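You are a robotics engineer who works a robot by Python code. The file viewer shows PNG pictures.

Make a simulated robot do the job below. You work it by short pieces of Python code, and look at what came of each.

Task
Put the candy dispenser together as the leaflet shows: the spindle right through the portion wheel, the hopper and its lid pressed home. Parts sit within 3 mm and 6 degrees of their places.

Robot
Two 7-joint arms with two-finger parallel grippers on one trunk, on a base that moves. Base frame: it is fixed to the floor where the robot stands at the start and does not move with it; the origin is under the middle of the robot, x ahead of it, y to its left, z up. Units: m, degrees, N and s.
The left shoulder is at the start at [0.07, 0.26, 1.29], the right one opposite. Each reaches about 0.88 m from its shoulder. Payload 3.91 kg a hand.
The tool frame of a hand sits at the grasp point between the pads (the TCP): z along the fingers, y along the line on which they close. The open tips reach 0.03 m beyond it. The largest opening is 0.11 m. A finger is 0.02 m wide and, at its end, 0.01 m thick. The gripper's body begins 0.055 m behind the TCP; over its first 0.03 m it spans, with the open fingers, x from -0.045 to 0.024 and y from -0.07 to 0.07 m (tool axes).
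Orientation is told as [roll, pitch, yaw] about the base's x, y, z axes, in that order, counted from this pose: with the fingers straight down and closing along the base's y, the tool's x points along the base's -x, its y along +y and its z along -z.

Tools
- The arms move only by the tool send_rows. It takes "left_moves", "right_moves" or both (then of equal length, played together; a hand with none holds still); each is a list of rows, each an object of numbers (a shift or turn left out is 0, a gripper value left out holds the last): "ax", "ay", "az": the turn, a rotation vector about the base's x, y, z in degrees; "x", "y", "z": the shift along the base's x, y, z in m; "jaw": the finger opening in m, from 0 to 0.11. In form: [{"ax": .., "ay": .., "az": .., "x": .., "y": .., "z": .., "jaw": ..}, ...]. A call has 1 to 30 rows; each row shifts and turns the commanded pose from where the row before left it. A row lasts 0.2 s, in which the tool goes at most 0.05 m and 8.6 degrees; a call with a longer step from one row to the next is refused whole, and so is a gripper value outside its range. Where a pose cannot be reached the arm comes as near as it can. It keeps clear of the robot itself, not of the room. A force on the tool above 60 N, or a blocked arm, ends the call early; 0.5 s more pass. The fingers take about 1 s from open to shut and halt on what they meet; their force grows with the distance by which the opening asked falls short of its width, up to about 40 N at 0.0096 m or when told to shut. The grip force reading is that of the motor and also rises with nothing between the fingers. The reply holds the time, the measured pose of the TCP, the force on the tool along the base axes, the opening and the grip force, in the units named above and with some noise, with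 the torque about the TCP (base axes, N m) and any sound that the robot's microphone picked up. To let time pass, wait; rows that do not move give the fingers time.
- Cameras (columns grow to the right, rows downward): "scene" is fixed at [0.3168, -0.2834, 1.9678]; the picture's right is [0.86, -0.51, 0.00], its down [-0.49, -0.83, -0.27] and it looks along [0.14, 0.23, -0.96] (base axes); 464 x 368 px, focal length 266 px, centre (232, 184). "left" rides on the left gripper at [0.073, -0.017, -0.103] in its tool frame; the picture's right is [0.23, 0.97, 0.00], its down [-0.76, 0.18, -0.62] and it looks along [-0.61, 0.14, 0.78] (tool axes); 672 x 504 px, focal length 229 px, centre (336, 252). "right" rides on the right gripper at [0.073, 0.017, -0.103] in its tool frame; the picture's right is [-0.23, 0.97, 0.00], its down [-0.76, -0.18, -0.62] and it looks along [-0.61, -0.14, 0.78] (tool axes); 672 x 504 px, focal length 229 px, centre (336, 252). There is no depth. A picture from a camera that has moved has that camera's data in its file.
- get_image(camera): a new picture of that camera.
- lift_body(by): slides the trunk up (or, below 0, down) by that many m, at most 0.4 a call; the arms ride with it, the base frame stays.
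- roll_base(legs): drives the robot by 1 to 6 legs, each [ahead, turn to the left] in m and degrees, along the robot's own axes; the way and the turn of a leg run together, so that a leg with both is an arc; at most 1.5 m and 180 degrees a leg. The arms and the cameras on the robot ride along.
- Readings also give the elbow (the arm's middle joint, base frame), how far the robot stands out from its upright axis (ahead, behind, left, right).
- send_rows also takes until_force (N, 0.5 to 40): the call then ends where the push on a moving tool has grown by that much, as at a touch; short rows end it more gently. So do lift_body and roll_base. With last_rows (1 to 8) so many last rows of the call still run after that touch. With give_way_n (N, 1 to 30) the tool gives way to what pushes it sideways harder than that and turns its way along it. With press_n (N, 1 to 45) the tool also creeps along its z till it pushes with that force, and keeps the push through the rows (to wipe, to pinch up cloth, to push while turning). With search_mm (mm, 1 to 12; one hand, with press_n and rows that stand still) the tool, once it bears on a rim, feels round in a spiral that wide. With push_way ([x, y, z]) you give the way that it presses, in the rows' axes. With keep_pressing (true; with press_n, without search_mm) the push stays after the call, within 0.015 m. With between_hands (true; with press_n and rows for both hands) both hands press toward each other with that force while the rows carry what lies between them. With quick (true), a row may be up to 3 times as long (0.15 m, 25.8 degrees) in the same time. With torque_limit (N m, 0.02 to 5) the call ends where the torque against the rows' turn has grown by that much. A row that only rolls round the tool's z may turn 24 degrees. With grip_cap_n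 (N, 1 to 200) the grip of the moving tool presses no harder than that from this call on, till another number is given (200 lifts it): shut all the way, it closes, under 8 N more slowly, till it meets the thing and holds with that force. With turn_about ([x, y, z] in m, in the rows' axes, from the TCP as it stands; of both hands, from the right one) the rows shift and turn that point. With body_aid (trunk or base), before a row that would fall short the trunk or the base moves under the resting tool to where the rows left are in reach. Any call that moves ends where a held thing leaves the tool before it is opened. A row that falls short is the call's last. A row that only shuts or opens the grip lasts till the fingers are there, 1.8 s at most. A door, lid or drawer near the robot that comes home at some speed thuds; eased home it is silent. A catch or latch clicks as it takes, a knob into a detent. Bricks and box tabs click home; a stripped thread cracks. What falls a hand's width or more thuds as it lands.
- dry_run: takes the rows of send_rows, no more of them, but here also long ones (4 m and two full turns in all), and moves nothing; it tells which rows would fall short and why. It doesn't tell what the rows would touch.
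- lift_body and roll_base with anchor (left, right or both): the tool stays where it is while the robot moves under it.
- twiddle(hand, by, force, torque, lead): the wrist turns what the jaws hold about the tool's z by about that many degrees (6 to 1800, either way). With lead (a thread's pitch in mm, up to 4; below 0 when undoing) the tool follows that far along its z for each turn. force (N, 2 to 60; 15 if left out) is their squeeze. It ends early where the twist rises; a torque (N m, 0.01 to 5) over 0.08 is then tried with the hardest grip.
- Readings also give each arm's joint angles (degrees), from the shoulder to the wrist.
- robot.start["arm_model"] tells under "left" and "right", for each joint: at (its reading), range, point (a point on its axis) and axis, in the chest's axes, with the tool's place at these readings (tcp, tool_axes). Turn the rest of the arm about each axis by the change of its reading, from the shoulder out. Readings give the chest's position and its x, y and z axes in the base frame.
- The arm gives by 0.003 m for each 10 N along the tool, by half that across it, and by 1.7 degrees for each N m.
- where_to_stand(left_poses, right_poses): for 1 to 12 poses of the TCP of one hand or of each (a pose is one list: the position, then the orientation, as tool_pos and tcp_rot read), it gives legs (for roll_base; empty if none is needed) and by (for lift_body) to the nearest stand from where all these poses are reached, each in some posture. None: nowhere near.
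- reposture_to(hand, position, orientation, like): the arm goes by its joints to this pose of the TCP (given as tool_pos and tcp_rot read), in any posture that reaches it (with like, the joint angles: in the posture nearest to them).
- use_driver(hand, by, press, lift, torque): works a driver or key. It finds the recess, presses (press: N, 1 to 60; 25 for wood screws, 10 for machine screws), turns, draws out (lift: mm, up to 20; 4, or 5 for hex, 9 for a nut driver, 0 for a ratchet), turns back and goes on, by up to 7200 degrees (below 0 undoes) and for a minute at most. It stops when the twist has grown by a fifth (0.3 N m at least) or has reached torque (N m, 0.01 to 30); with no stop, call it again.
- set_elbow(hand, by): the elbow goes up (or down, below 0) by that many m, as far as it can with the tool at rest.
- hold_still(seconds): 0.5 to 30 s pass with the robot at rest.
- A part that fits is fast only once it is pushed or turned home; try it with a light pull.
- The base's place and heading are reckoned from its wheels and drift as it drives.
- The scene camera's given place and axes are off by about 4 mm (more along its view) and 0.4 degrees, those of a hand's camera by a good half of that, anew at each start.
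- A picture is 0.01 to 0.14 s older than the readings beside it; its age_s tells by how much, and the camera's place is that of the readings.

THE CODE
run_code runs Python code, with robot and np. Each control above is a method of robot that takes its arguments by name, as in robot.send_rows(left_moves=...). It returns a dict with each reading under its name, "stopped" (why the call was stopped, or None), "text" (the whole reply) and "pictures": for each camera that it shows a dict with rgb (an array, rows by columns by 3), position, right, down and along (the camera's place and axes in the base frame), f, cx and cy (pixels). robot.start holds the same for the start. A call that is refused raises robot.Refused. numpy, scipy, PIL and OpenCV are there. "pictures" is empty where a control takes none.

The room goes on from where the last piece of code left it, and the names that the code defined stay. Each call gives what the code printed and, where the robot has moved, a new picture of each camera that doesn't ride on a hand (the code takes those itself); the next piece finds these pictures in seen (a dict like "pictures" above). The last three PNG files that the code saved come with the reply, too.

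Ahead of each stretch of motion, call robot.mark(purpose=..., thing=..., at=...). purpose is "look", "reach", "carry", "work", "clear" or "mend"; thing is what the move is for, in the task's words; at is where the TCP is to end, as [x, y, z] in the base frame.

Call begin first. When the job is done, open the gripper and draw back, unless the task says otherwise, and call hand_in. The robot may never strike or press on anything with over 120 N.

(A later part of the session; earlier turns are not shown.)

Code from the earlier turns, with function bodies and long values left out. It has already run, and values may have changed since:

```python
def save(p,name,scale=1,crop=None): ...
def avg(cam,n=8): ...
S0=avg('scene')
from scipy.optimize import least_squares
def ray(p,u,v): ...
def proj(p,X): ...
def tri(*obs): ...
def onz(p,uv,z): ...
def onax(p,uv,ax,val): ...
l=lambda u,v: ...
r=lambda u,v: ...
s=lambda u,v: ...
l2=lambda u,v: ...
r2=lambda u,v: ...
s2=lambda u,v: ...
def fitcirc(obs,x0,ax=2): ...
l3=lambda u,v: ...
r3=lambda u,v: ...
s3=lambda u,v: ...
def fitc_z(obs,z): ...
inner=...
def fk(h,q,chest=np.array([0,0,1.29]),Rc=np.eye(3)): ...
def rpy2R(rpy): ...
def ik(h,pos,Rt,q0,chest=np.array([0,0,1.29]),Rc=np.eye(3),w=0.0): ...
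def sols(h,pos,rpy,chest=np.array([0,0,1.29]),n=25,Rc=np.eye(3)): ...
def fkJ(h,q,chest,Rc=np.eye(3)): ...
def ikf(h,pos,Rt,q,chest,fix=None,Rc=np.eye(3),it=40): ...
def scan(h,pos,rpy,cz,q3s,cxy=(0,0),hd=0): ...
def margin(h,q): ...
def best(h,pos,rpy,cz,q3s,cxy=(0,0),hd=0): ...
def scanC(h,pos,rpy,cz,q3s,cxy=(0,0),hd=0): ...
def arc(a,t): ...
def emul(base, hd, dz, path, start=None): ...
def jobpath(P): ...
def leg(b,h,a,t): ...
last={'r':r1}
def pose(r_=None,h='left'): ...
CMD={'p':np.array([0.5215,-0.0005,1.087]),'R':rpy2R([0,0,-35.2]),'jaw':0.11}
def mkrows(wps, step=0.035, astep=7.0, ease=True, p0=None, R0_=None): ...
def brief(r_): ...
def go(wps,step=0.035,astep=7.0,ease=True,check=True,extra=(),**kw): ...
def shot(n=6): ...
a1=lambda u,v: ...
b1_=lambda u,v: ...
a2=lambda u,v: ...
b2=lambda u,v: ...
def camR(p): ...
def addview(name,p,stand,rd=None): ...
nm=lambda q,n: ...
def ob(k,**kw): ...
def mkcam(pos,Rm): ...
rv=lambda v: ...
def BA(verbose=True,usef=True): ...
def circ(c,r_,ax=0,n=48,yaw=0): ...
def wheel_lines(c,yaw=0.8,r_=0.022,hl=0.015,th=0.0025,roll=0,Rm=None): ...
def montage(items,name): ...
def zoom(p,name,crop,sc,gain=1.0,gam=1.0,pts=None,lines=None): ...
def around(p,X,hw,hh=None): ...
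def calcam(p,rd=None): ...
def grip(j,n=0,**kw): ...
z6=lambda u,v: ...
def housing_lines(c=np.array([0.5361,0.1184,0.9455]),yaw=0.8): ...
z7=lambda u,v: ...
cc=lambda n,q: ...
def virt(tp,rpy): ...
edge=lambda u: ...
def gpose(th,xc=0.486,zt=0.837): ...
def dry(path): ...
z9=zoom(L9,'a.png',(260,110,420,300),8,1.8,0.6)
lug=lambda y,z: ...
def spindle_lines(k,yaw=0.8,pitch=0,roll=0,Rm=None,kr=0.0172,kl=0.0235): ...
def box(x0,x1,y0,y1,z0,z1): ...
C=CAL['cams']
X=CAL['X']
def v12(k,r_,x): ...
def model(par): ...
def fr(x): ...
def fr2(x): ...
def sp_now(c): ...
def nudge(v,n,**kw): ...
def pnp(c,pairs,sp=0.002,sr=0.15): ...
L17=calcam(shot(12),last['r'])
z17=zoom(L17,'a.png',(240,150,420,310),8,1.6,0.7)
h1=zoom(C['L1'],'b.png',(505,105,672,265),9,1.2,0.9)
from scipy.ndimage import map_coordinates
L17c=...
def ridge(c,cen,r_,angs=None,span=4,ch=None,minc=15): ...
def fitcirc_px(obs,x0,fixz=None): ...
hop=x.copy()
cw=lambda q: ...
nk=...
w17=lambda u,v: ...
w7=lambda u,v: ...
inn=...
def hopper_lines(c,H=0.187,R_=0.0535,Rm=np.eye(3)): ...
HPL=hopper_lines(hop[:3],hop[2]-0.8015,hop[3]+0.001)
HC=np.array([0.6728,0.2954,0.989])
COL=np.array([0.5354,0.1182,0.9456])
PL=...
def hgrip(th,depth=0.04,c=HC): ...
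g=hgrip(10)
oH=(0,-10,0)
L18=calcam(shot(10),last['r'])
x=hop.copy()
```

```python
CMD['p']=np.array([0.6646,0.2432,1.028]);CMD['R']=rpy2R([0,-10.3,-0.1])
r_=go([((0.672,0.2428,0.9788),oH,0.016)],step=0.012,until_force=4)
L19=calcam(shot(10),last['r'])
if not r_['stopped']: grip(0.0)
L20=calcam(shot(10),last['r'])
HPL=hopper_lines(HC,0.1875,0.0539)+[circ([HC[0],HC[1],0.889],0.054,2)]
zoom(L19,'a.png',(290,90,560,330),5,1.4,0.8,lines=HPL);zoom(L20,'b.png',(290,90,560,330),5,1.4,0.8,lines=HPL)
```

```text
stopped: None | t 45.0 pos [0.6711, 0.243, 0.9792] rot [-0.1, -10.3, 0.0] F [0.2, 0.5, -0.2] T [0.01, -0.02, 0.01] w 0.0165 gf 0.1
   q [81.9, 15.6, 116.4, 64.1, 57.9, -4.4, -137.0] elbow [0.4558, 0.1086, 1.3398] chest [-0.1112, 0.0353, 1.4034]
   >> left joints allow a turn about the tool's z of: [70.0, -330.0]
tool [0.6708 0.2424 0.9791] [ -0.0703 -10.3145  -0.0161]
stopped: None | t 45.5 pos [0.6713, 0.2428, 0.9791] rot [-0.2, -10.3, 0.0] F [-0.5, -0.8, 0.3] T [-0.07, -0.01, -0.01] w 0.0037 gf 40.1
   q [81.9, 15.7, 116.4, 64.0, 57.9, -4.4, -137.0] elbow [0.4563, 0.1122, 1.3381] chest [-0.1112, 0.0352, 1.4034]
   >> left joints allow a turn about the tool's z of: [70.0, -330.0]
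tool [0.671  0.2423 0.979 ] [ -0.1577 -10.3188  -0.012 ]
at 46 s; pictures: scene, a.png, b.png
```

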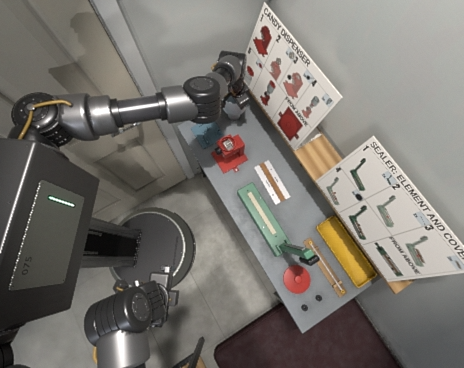

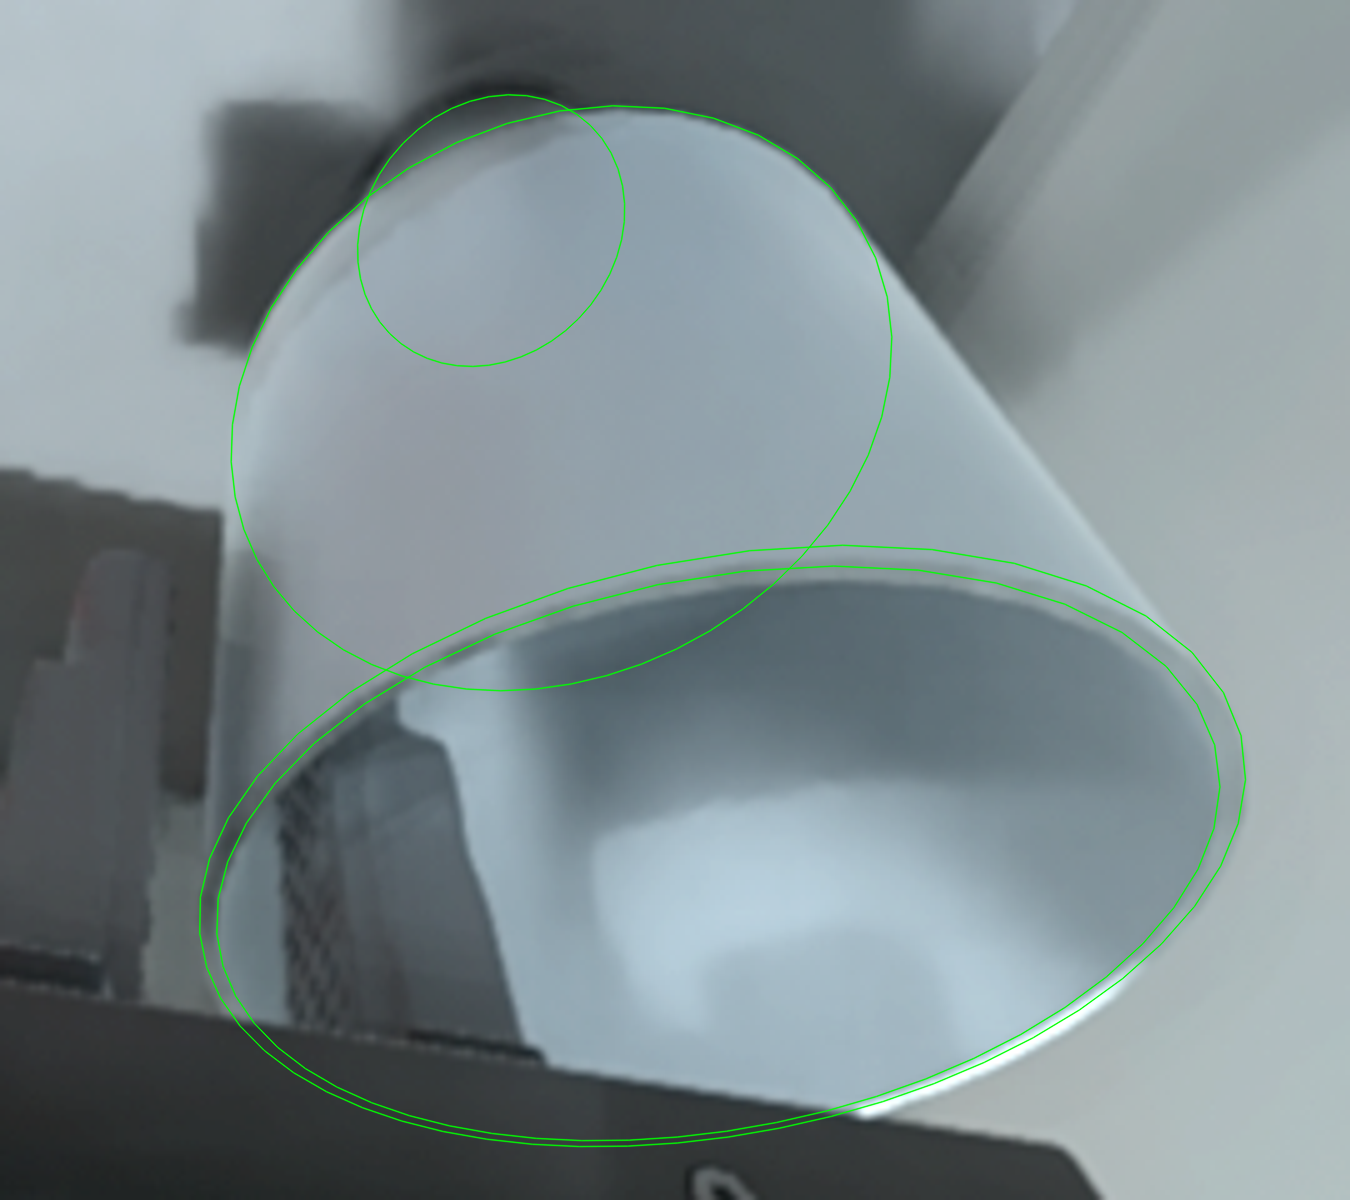

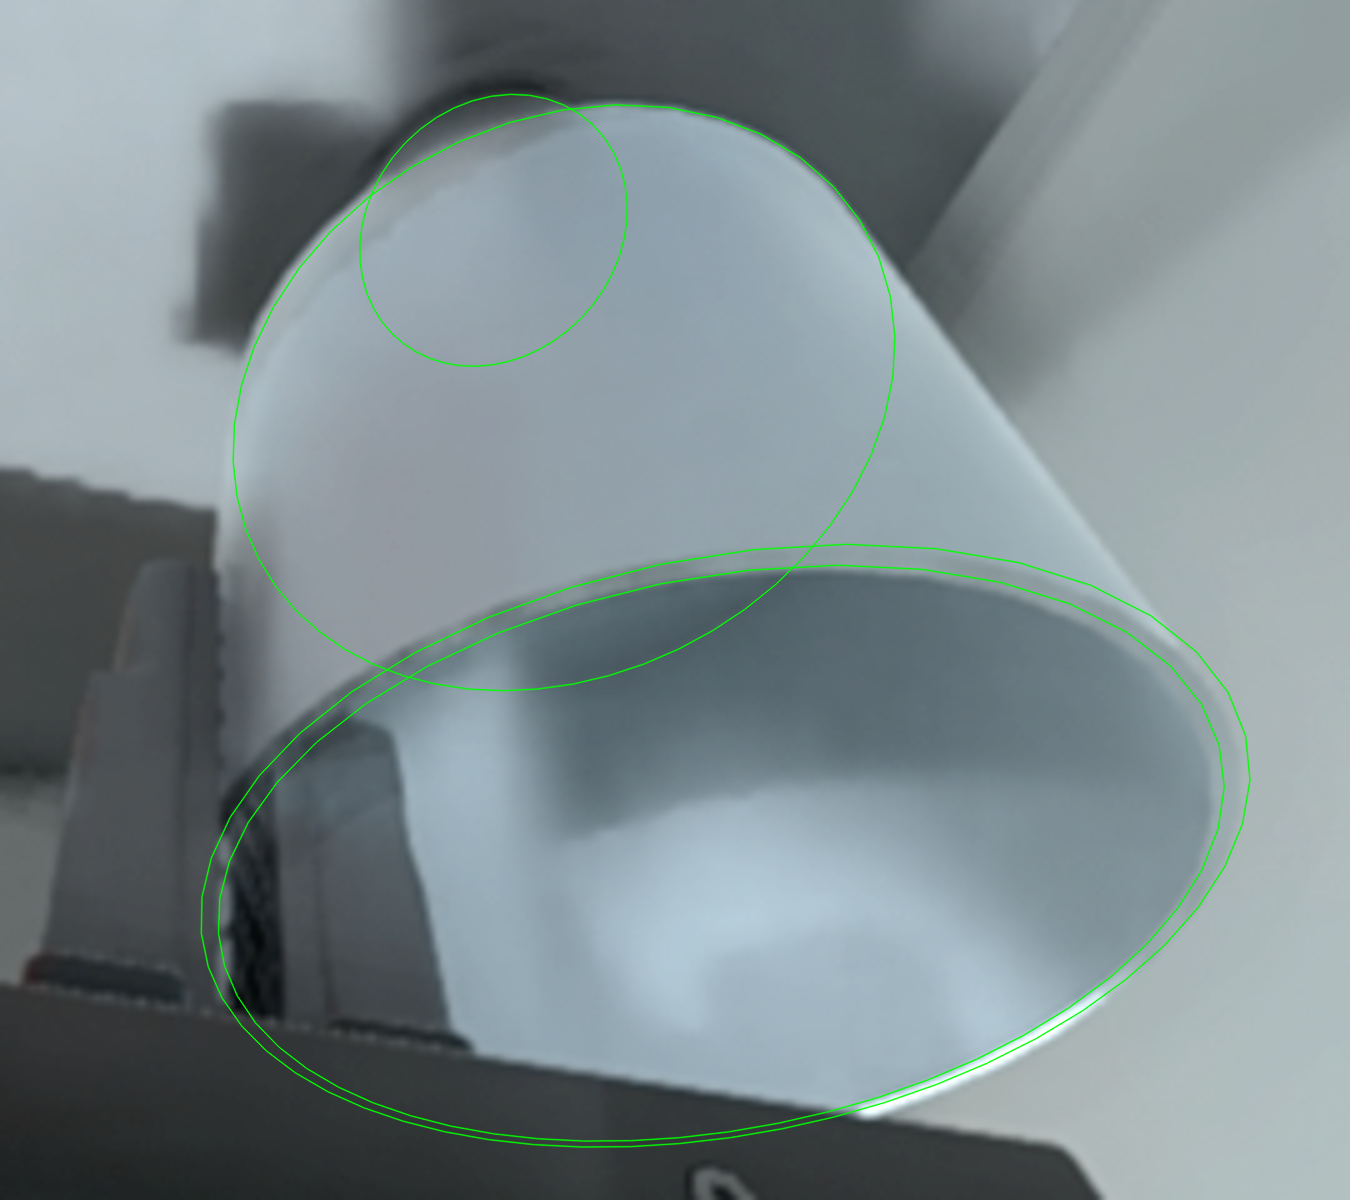

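```python
pl=np.array([0.671,0.2424,0.979])-HC+COL+[0,0,0.1875];print(pl)
robot.mark(purpose='carry',thing='hopper',at=[round(float(x),4) for x in pl])
CMD['p']=np.array([0.6711,0.2426,0.9791]);CMD['R']=rpy2R([-0.05,-10.3,0])
r_=go([((0.660,0.240,0.992),None,None),((0.622,0.21,1.095),None,None),((0.582,0.15,1.152),None,None),((pl[0]+0.008,pl[1]+0.014,1.153),None,None),((pl[0],pl[1],1.142),None,None)],step=0.03,extra=[{},{}])
L21=calcam(shot(12),last['r'])
z21=zoom(L21,'a.png',(290,80,560,330),5,1.4,0.8);y21=zoom(L21,'b.png',(200,20,470,210),5,1.5,0.7)
```

```text
[0.5336 0.0652 1.1231]
stopped: None | t 48.6 pos [0.5343, 0.0654, 1.1417] rot [-0.1, -9.9, 0.0] F [-0.4, 0.5, -0.8] T [-0.05, 0.01, 0.0] w 0.0037 gf 40.0
   q [103.6, -21.2, 109.4, 110.3, 66.3, -1.0, -143.2] elbow [0.3258, -0.0861, 1.4722] chest [-0.1108, 0.0334, 1.3972]
   >> left joints allow a turn about the tool's z of: [30.0, -320.0]
tool [0.5335 0.065  1.142 ] [-0.1004 -9.8865 -0.0163]
at 49 s; pictures: scene, a.png, b.png
```

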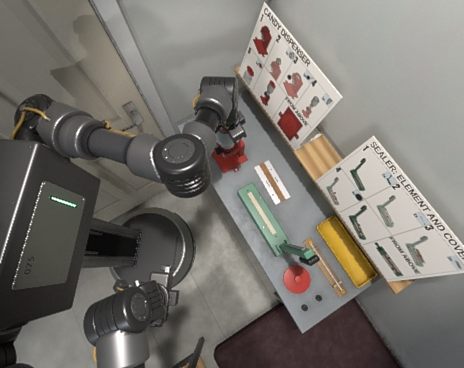

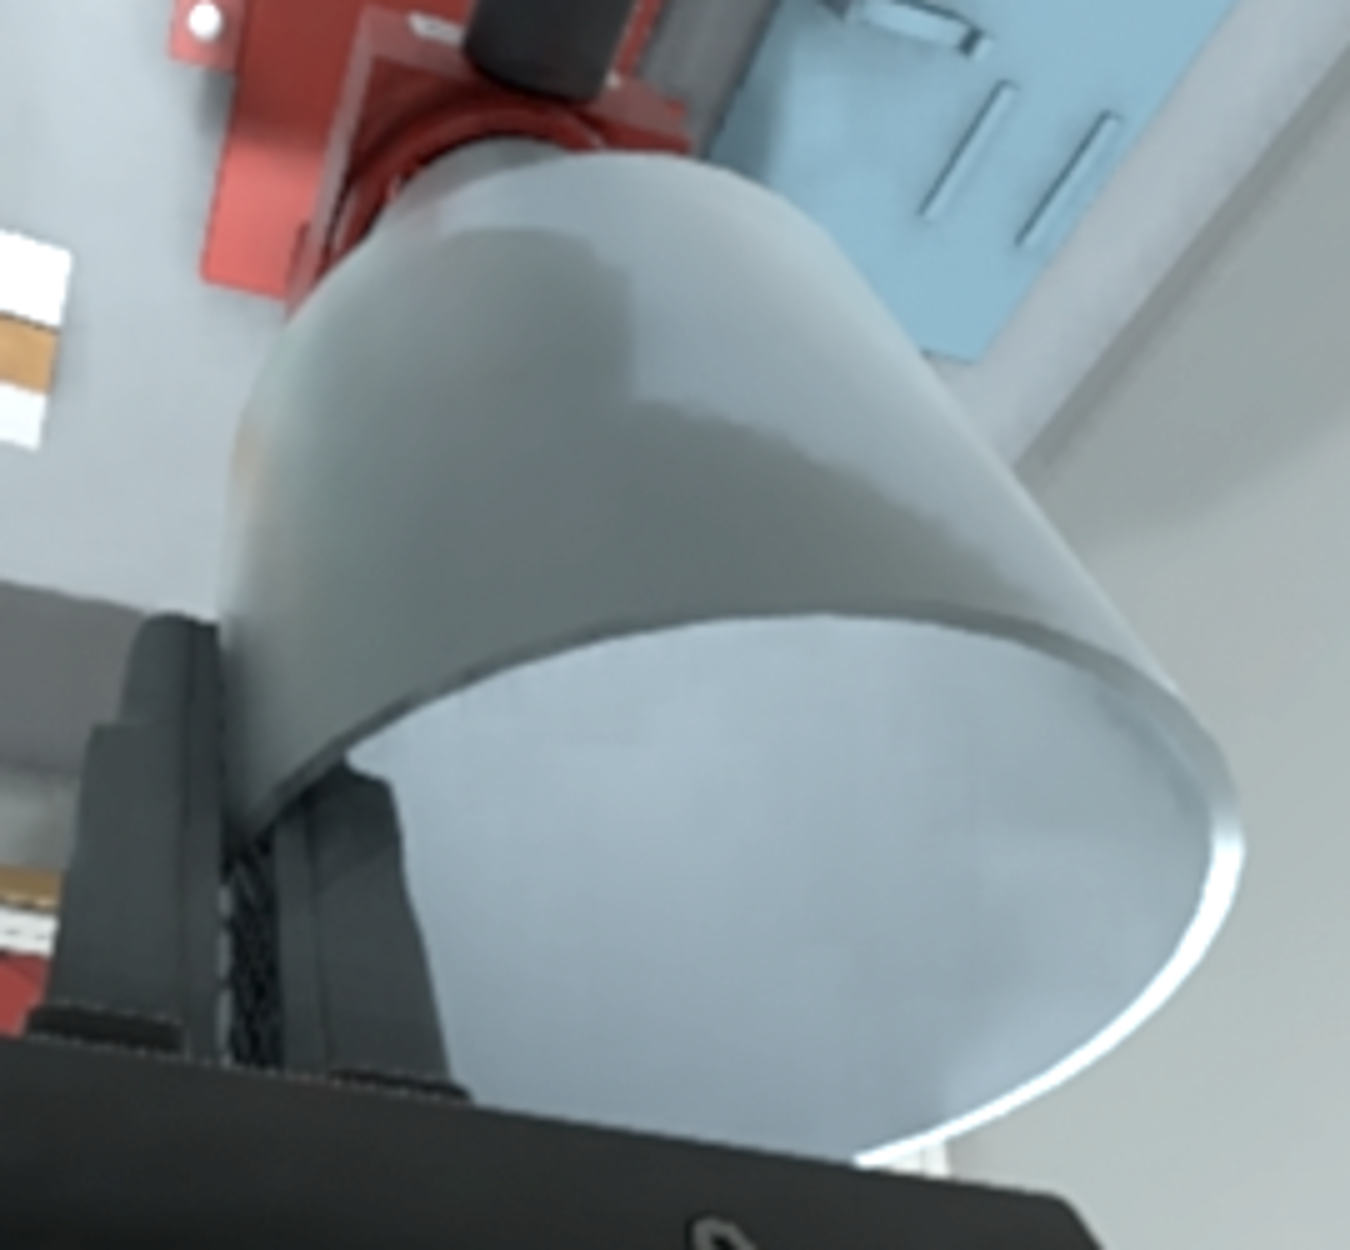

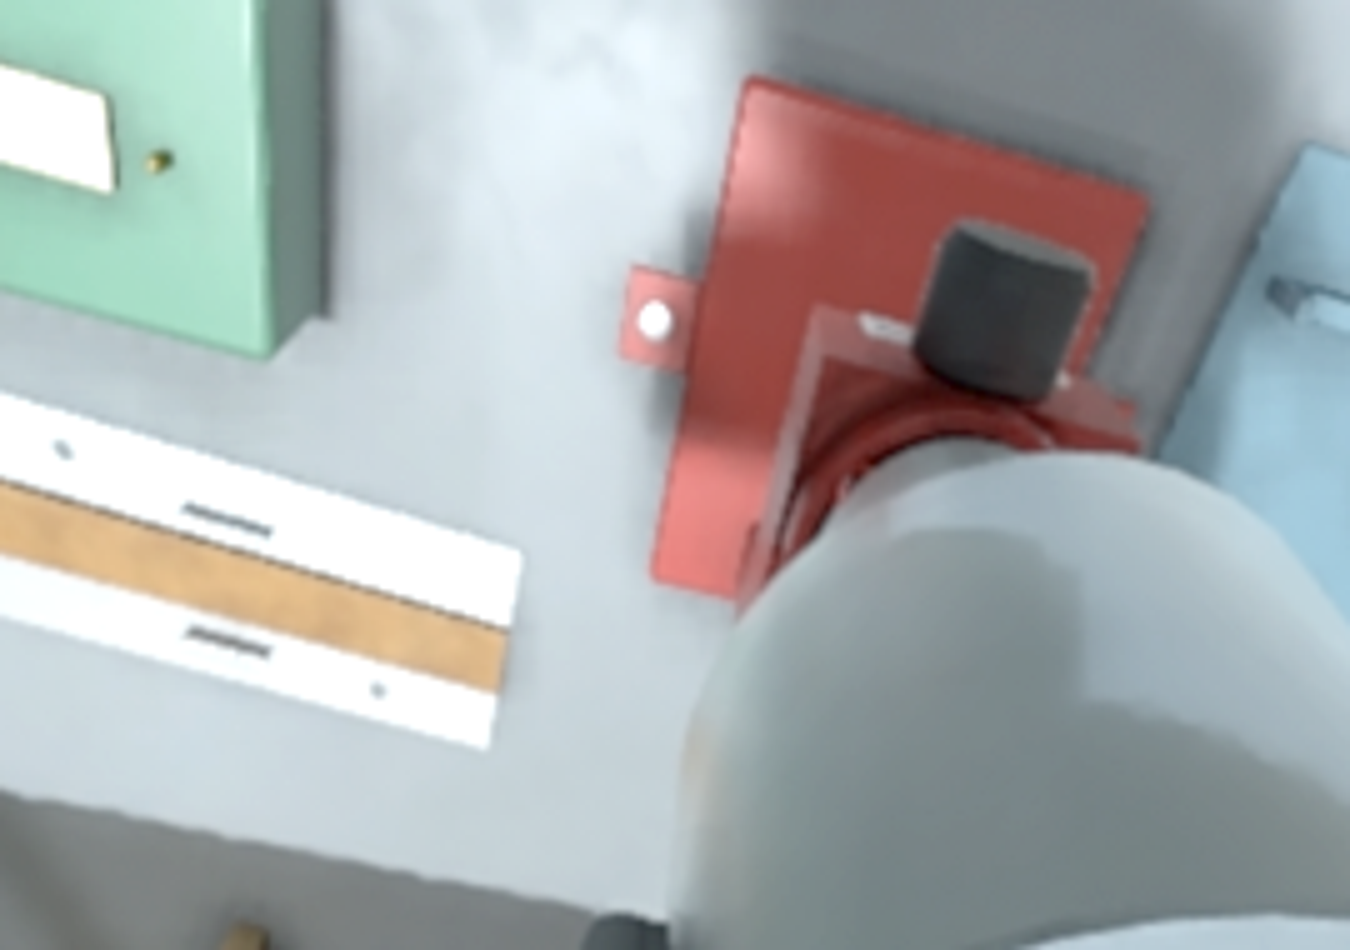

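```python
from scipy.ndimage import gaussian_filter1d
L21c=pnp(L21,[(X['botFR'],y21(815,305)),(X['screwR'],y21(655,320)),(X['topFR'],y21(822,355)),(X['plateFR'],y21(745,75)),(X['plateFL'],y21(1150,198)),(X['trayFR'],y21(1305,143)),(X['trayBL'],z21(975,362))],sp=0.001,sr=0.1)
def edge_at(c,u,n,span):
    s_=np.arange(-span-1,span+1.01,0.1);q=u+s_[:,None]*n;im=c['rgb'].astype(float)
    V=np.stack([map_coordinates(im[...,k],[q[:,1]-0.5,q[:,0]-0.5],order=1) for k in range(3)],1)
    G=np.linalg.norm(gaussian_filter1d(V,5,axis=0,order=1),axis=1)*10;G[:10]=0;G[-10:]=0;i=G.argmax()
    return (q[i],G[i]) if 10<i<len(s_)-11 else (None,0)
def hop_samples(c,cen,Rm,sh):
    Ro,Ri,hs,Rn,H=sh;cl=Rm.T@(c['position']-cen);a0=np.arctan2(cl[1],cl[0]);da=np.arccos(Ro/np.linalg.norm(cl[:2]));out=[]
    def cp(r_,z,a): return (np.array([r_*np.cos(a),r_*np.sin(a),z]),np.array([-np.sin(a),np.cos(a),0]))
    for a in np.radians(np.arange(-75,16,5)): out.append(('in',)+cp(Ri,0,a0+a))
    for a in np.radians(np.arange(-150,-74,8)): out.append(('out',)+cp(Ro,0,a0+a))
    for a in np.radians(np.r_[np.arange(-55,-17,5),np.arange(20,45,5)]): out.append(('sh',)+cp(Ro,-hs,a0+a))
    for z in np.arange(-0.09,-0.01,0.008): out.append(('sil',cp(Ro,z,a0-da)[0],np.array([0,0,1.])))
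    for z in np.arange(-0.09,-0.05,0.008): out.append(('sil2',cp(Ro,z,a0+da)[0],np.array([0,0,1.])))
    for a in np.radians(np.arange(-35,36,7)): out.append(('nk',)+cp(Rn,-H,a0+a))
    return out
def hop_fit(c,x0,sh,free,span=2.5,show=None,prior=None):
    x=np.r_[x0,sh].astype(float);sc=np.r_[[1e-3]*3,0.3,0.3,[1e-3]*5]
    RM=lambda x:rv(np.radians([x[3],x[4],0]))
    for it in range(3):
        E=[]
        for i,(t,P,T) in enumerate(hop_samples(c,x[:3],RM(x),x[5:])):
            W=RM(x)@P+x[:3];u=proj(c,W)[0];tt=proj(c,W+RM(x)@T*1e-3)[0]-u;n=np.array([-tt[1],tt[0]])/np.linalg.norm(tt)
            q,gm=edge_at(c,u,n,span if it==0 else 1.8)
            if gm>3: E.append((i,q,n,t))
        xb=x.copy()
        def f(d):
            y=xb.copy();y[free]+=d*sc[free];S=hop_samples(c,y[:3],RM(y),y[5:])
            return np.r_[[(proj(c,RM(y)@S[i][1]+y[:3])[0]-q)@n for i,q,n,t in E],0.05*d]
        r_=least_squares(f,np.zeros(len(free)),loss='soft_l1',f_scale=0.25);x[free]+=r_.x*sc[free]
    print({t:(sum(e[3]==t for e in E),round(float(np.median([v for e,v in zip(E,r_.fun) if e[3]==t])),2)) for t in {e[3] for e in E}})
    print('rim',x[:3],'tilt',x[3:5],'shape',x[5:],'neck',x[:3]+RM(x)@[0,0,-x[9]])
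    return x,RM(x)
sh0=[0.054,0.0515,0.1,0.0292,0.1875]
xa,_=hop_fit(L19,[*HC,0,0],sh0,[0,1,2,5,6,7,8])
xb,_=hop_fit(L20,xa[:5],xa[5:],[0,1,2,3,4])
cen=L21c['tp']+L21c['tR']@L20['tR'].T@(xb[:3]-L20['tp'])
xc,Rh=hop_fit(L21c,[*cen,0,0.4],xa[5:],[0,1,2,3,4])
HL2=[circ([*COL[:2],0.9558],r_,2) for r_ in (0.0296,0.0343)]
zoom(L21c,'a.png',(335,75,445,165),13,1.8,0.7,lines=HL2+[circ([0,0,-xc[9]],xc[8],2)@Rh.T+xc[:3],circ([0,0,-xc[7]],xc[5],2)@Rh.T+xc[:3]])
```

```text
pnp [ 0.      0.0007 -0.0006 -0.041  -0.0808  0.0551] res px [ 0.1  0.2 -0.1 -0.   0.3 -0.3 -0.1  0.5 -0.2 -0.2  0.1 -0.2 -0.1  0.1] tool [0.5337 0.0658 1.1415]
{'sil': (10, 0.02), 'in': (19, -0.08), 'sil2': (5, 0.03), 'out': (10, -0.01), 'sh': (13, -0.01), 'nk': (11, -0.05)}
rim [0.6743 0.2962 0.9891] tilt [0. 0.] shape [0.0546 0.0521 0.1015 0.0305 0.1875] neck [0.6743 0.2962 0.8016]
{'sil': (10, 0.07), 'in': (18, -0.01), 'sil2': (5, 0.01), 'out': (10, 0.08), 'sh': (13, -0.09), 'nk': (11, 0.1)}
rim [0.6738 0.2939 0.9895] tilt [ 0.7025 -0.054 ] shape [0.0546 0.0521 0.1015 0.0305 0.1875] neck [0.6739 0.2962 0.802 ]
{'sil': (9, 0.27), 'in': (18, -0.0), 'sil2': (5, -0.13), 'out': (7, 0.09), 'sh': (12, 0.08), 'nk': (11, 0.01)}
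rim [0.5369 0.1184 1.1501] tilt [0.309  0.5123] shape [0.0546 0.0521 0.1015 0.0305 0.1875] neck [0.5352 0.1195 0.9626]
at 49 s; pictures: a.png
```

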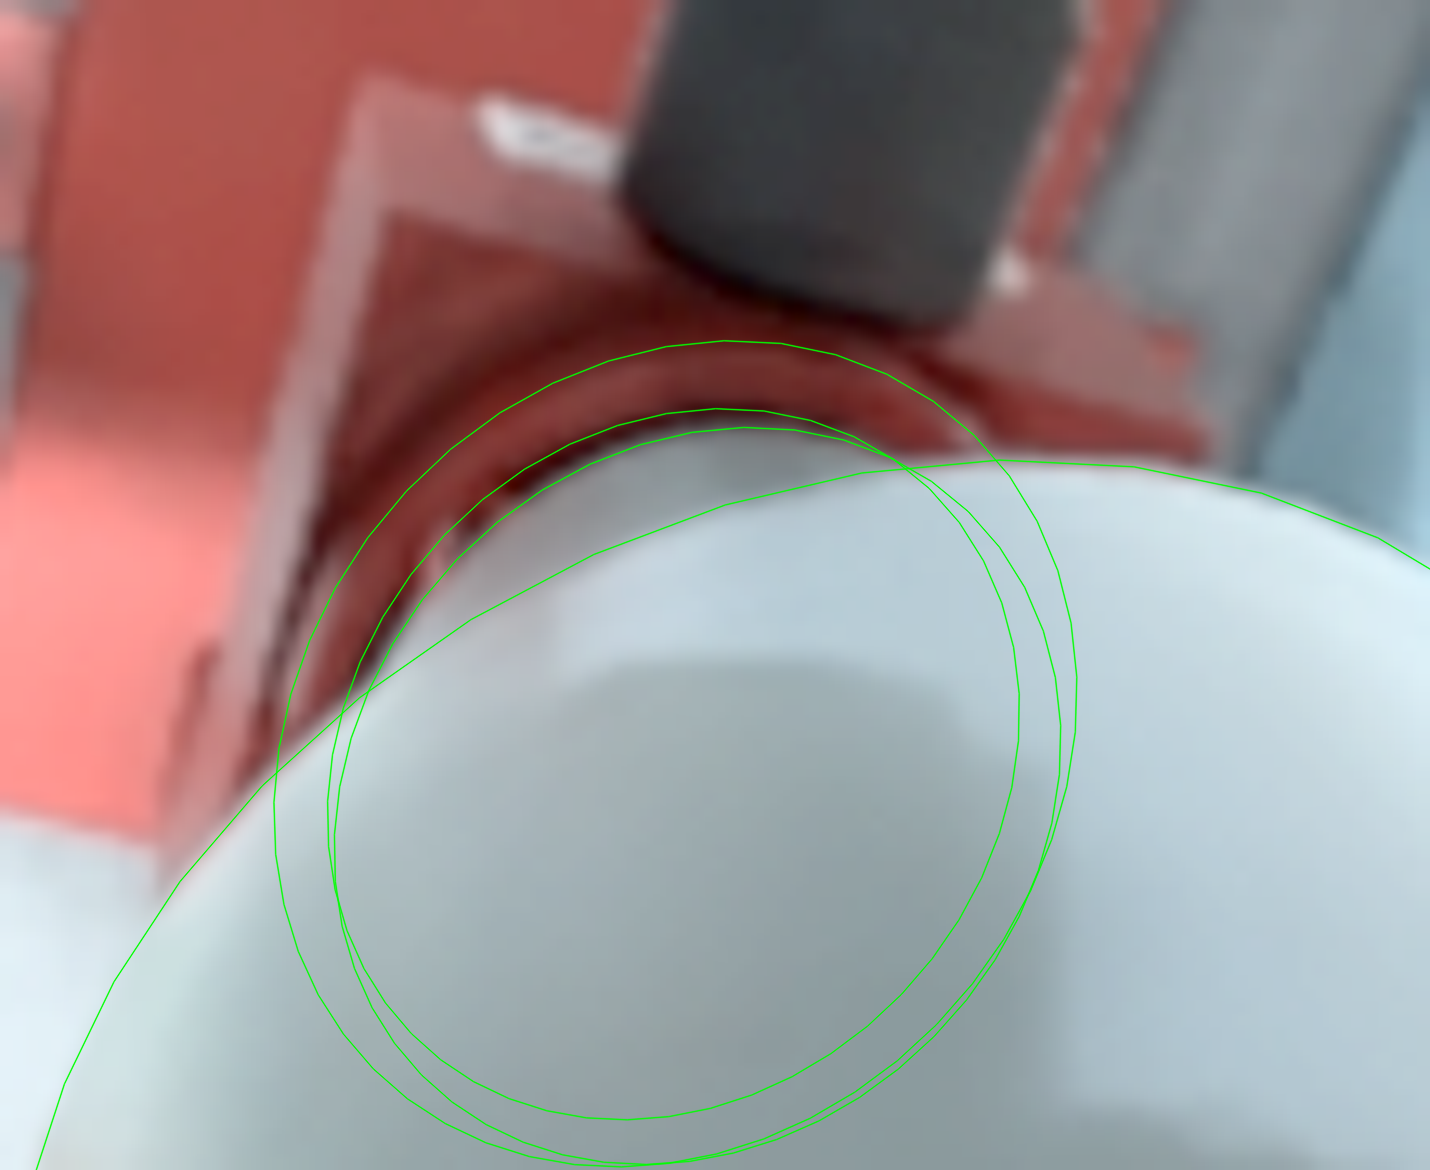

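```python
neck=np.array([0.5345,0.119,0.9626]);dR=rv(np.radians([-0.3,-0.5,0]))
newtp=np.array([0.5354,0.1182,0.9626])+dR@(L21c['tp']-neck);dP=newtp-L21c['tp'];print(dP)
p0=CMD['p']+dP
r_=go([(p0+[0,0,-0.002],dR@CMD['R'],None),(p0+[0,0,-0.021],None,None)],step=0.002,until_force=5)
L22=calcam(shot(12),last['r'])
y22=zoom(L22,'b.png',(300,20,470,170),8,1.6,0.7)
```

```text
[-0.0007  0.0001  0.0003]
stopped: stopped in row 11 (left hand): the force on the tool changed by as much as was asked; the commanded pose now lies on the row's line, as far along as the tool got | t 51.4 pos [0.5338, 0.0671, 1.1253] rot [-0.6, -10.3, 0.1] F [1.2, 1.7, 0.8] T [-0.32, 0.06, -0.13] w 0.0037 gf 40.3
   q [101.7, -20.8, 109.9, 110.0, 65.8, -3.5, -143.0] elbow [0.3257, -0.0865, 1.4592] chest [-0.1104, 0.0353, 1.3968]
   >> left joints allow a turn about the tool's z of: [30.0, -320.0]
   >> heard: snap
   >> stopped in row 11 (left hand): the force on the tool changed by as much as was asked; the commanded pose now lies on the row's line, as far along as the tool got
tool [0.5339 0.0665 1.1259] [ -0.5849 -10.2566   0.0899]
at 51 s; pictures: scene, b.png
```

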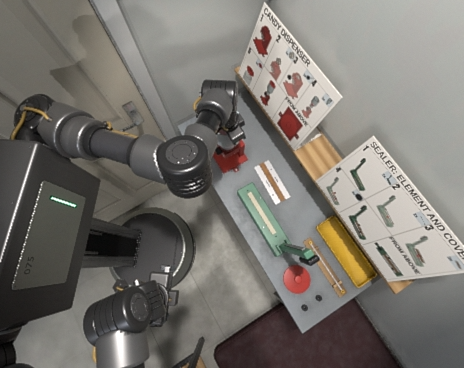

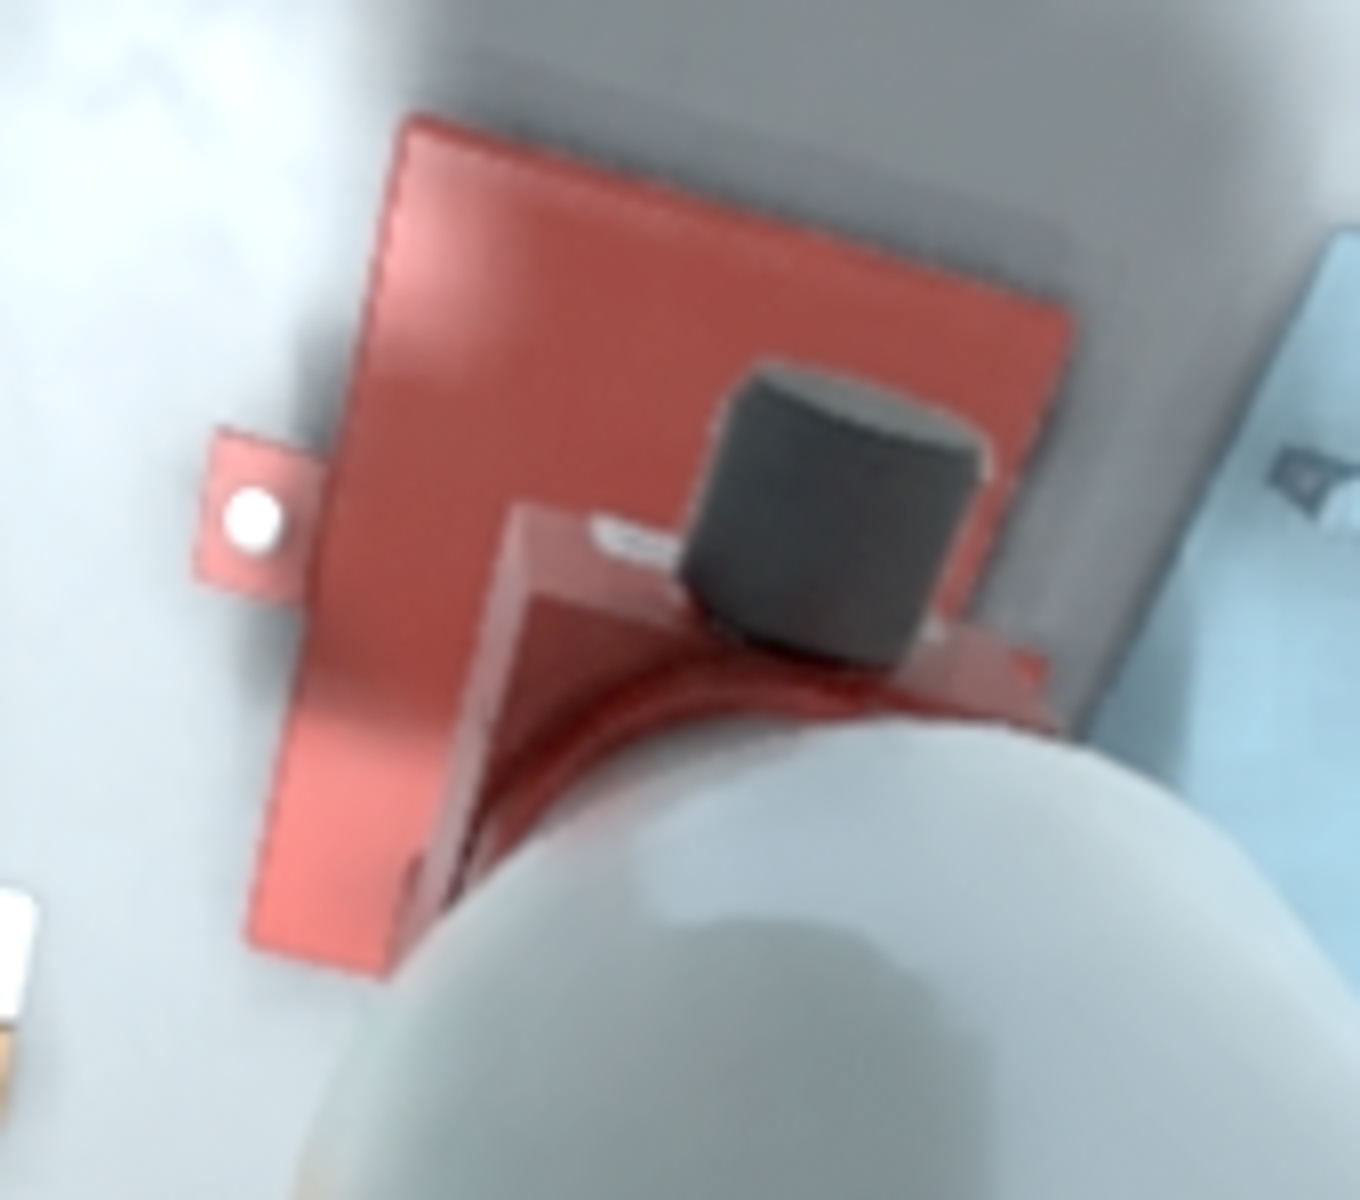

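```python
robot.mark(purpose='work',thing='hopper pressed home',at=[0.5338,0.0665,1.124])
r_=nudge([0,0,-0.005],4,until_force=14)
L23=calcam(shot(12),last['r'])
xd,Rd=hop_fit(L23,[0.536,0.119,1.134,0,0],xa[5:],[0,1,2,3,4])
y23=zoom(L23,'b.png',(290,20,560,330),4,1.6,0.7)
```

```text
stopped: None | t 52.5 pos [0.5337, 0.067, 1.1253] rot [-0.6, -10.3, 0.1] F [3.4, 4.2, 9.7] T [-0.07, 0.25, 0.0] w 0.0037 gf 40.4
   q [101.6, -20.8, 109.9, 109.8, 65.8, -3.5, -142.9] elbow [0.3257, -0.0865, 1.4592] chest [-0.1122, 0.0354, 1.3971]
   >> left joints allow a turn about the tool's z of: [30.0, -320.0]
tool [0.5338 0.0665 1.1259] [ -0.5852 -10.2611   0.0741]
{'sil': (10, 0.1), 'in': (19, 0.06), 'sil2': (3, -0.27), 'out': (6, 0.33), 'sh': (12, -0.1), 'nk': (4, 1.44)}
rim [0.5371 0.1193 1.1338] tilt [-0.0928  0.3248] shape [0.0546 0.0521 0.1015 0.0305 0.1875] neck [0.5361 0.119  0.9463]
at 52 s; pictures: scene, b.png
```

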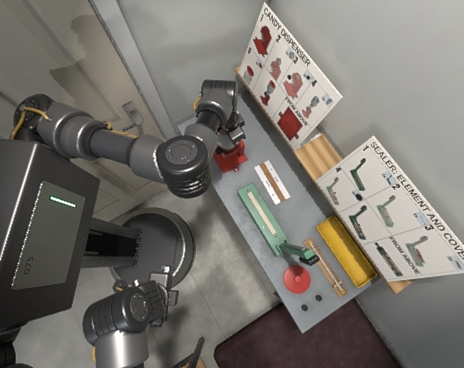

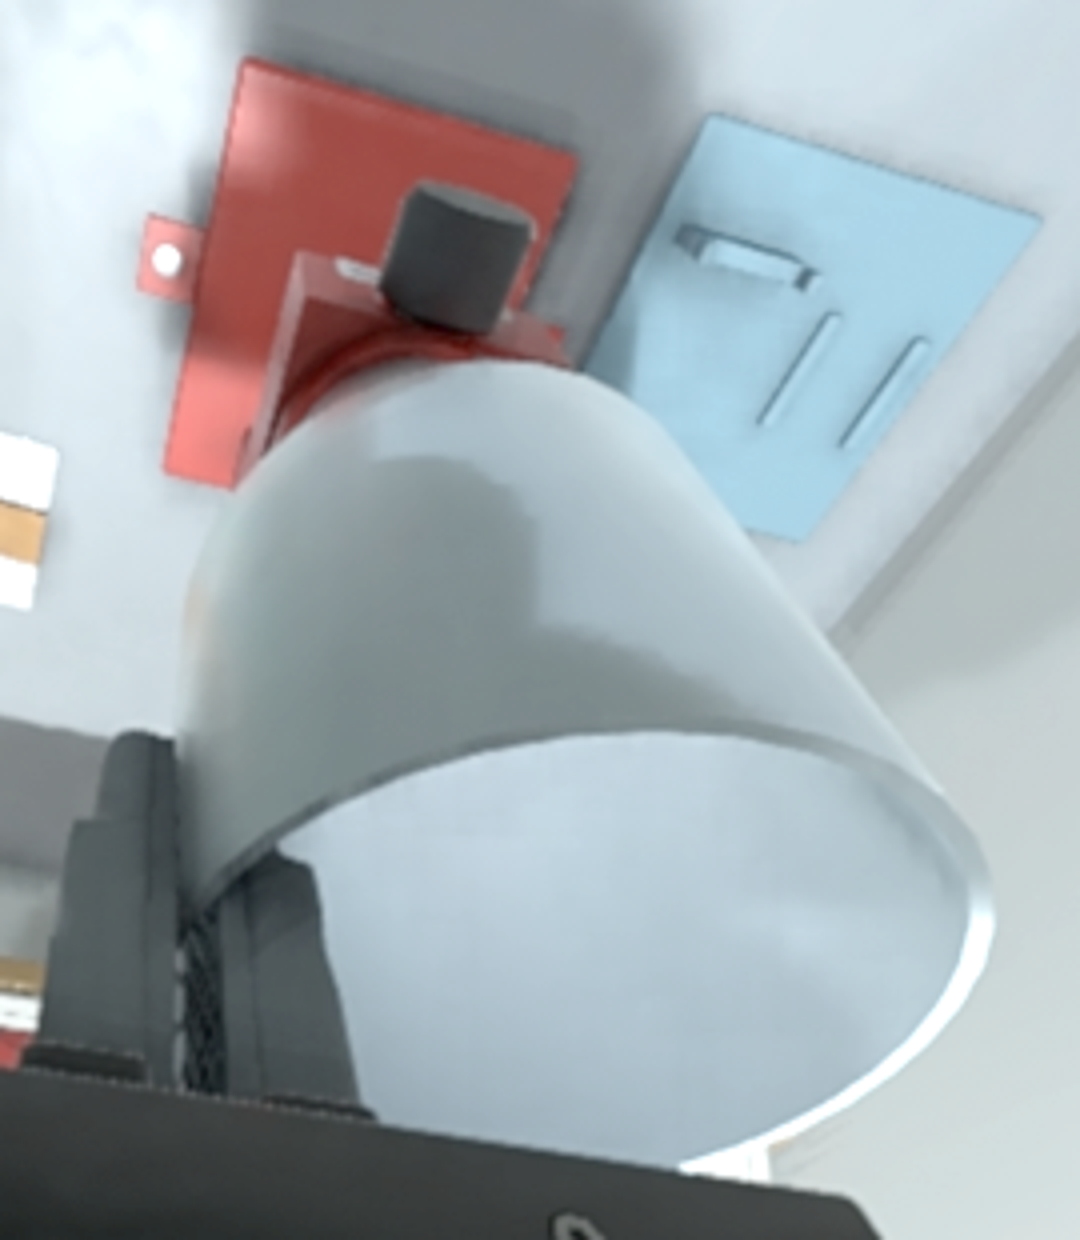

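```python
robot.mark(purpose='clear',thing='hopper',at=[0.528,0.066,1.18])
r_=robot.send_rows(left_moves=[dict(z=0.0047),dict(jaw=0.024)]);last['r']=r_;brief(r_)
CMD['p']=np.array(r_['left_tool_pos']);CMD['jaw']=0.024
r_=go([((0.529,0.066,1.18),None,None)],step=0.025)
L24=calcam(shot(12),last['r']);S1=avg('scene',12)
zoom(L24,'c.png',(0,0,672,400),2,1.2,0.8)
s4=zoom(S1,'a.png',(255,215,350,335),11,1.2,0.9);q1=zoom(C['L1'],'b.png',(0,180,200,370),7,1.5,0.8)
```

```text
stopped: None | t 53.5 pos [0.5329, 0.0653, 1.125] rot [0.0, -10.5, -0.1] F [-0.4, 0.0, -0.3] T [0.03, -0.01, 0.0] w 0.0237 gf 0.0
   q [101.5, -21.4, 109.8, 110.2, 65.5, -3.6, -142.7] elbow [0.3261, -0.0887, 1.4584] chest [-0.11, 0.0342, 1.3966]
   >> left joints allow a turn about the tool's z of: [30.0, -320.0]
stopped: None | t 54.7 pos [0.5294, 0.065, 1.1803] rot [0.0, -10.5, -0.1] F [-0.4, -0.4, -0.1] T [-0.01, 0.0, 0.0] w 0.0237 gf 0.1
   q [110.4, -21.9, 109.8, 113.0, 65.7, 4.0, -145.7] elbow [0.3068, -0.0836, 1.5053] chest [-0.1108, 0.034, 1.3892]
   >> left joints allow a turn about the tool's z of: [20.0, -320.0]
tool [0.5292 0.0645 1.1803] [ -0.0221 -10.4818  -0.077 ]
at 55 s; pictures: scene, c.png, a.png, b.png
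```

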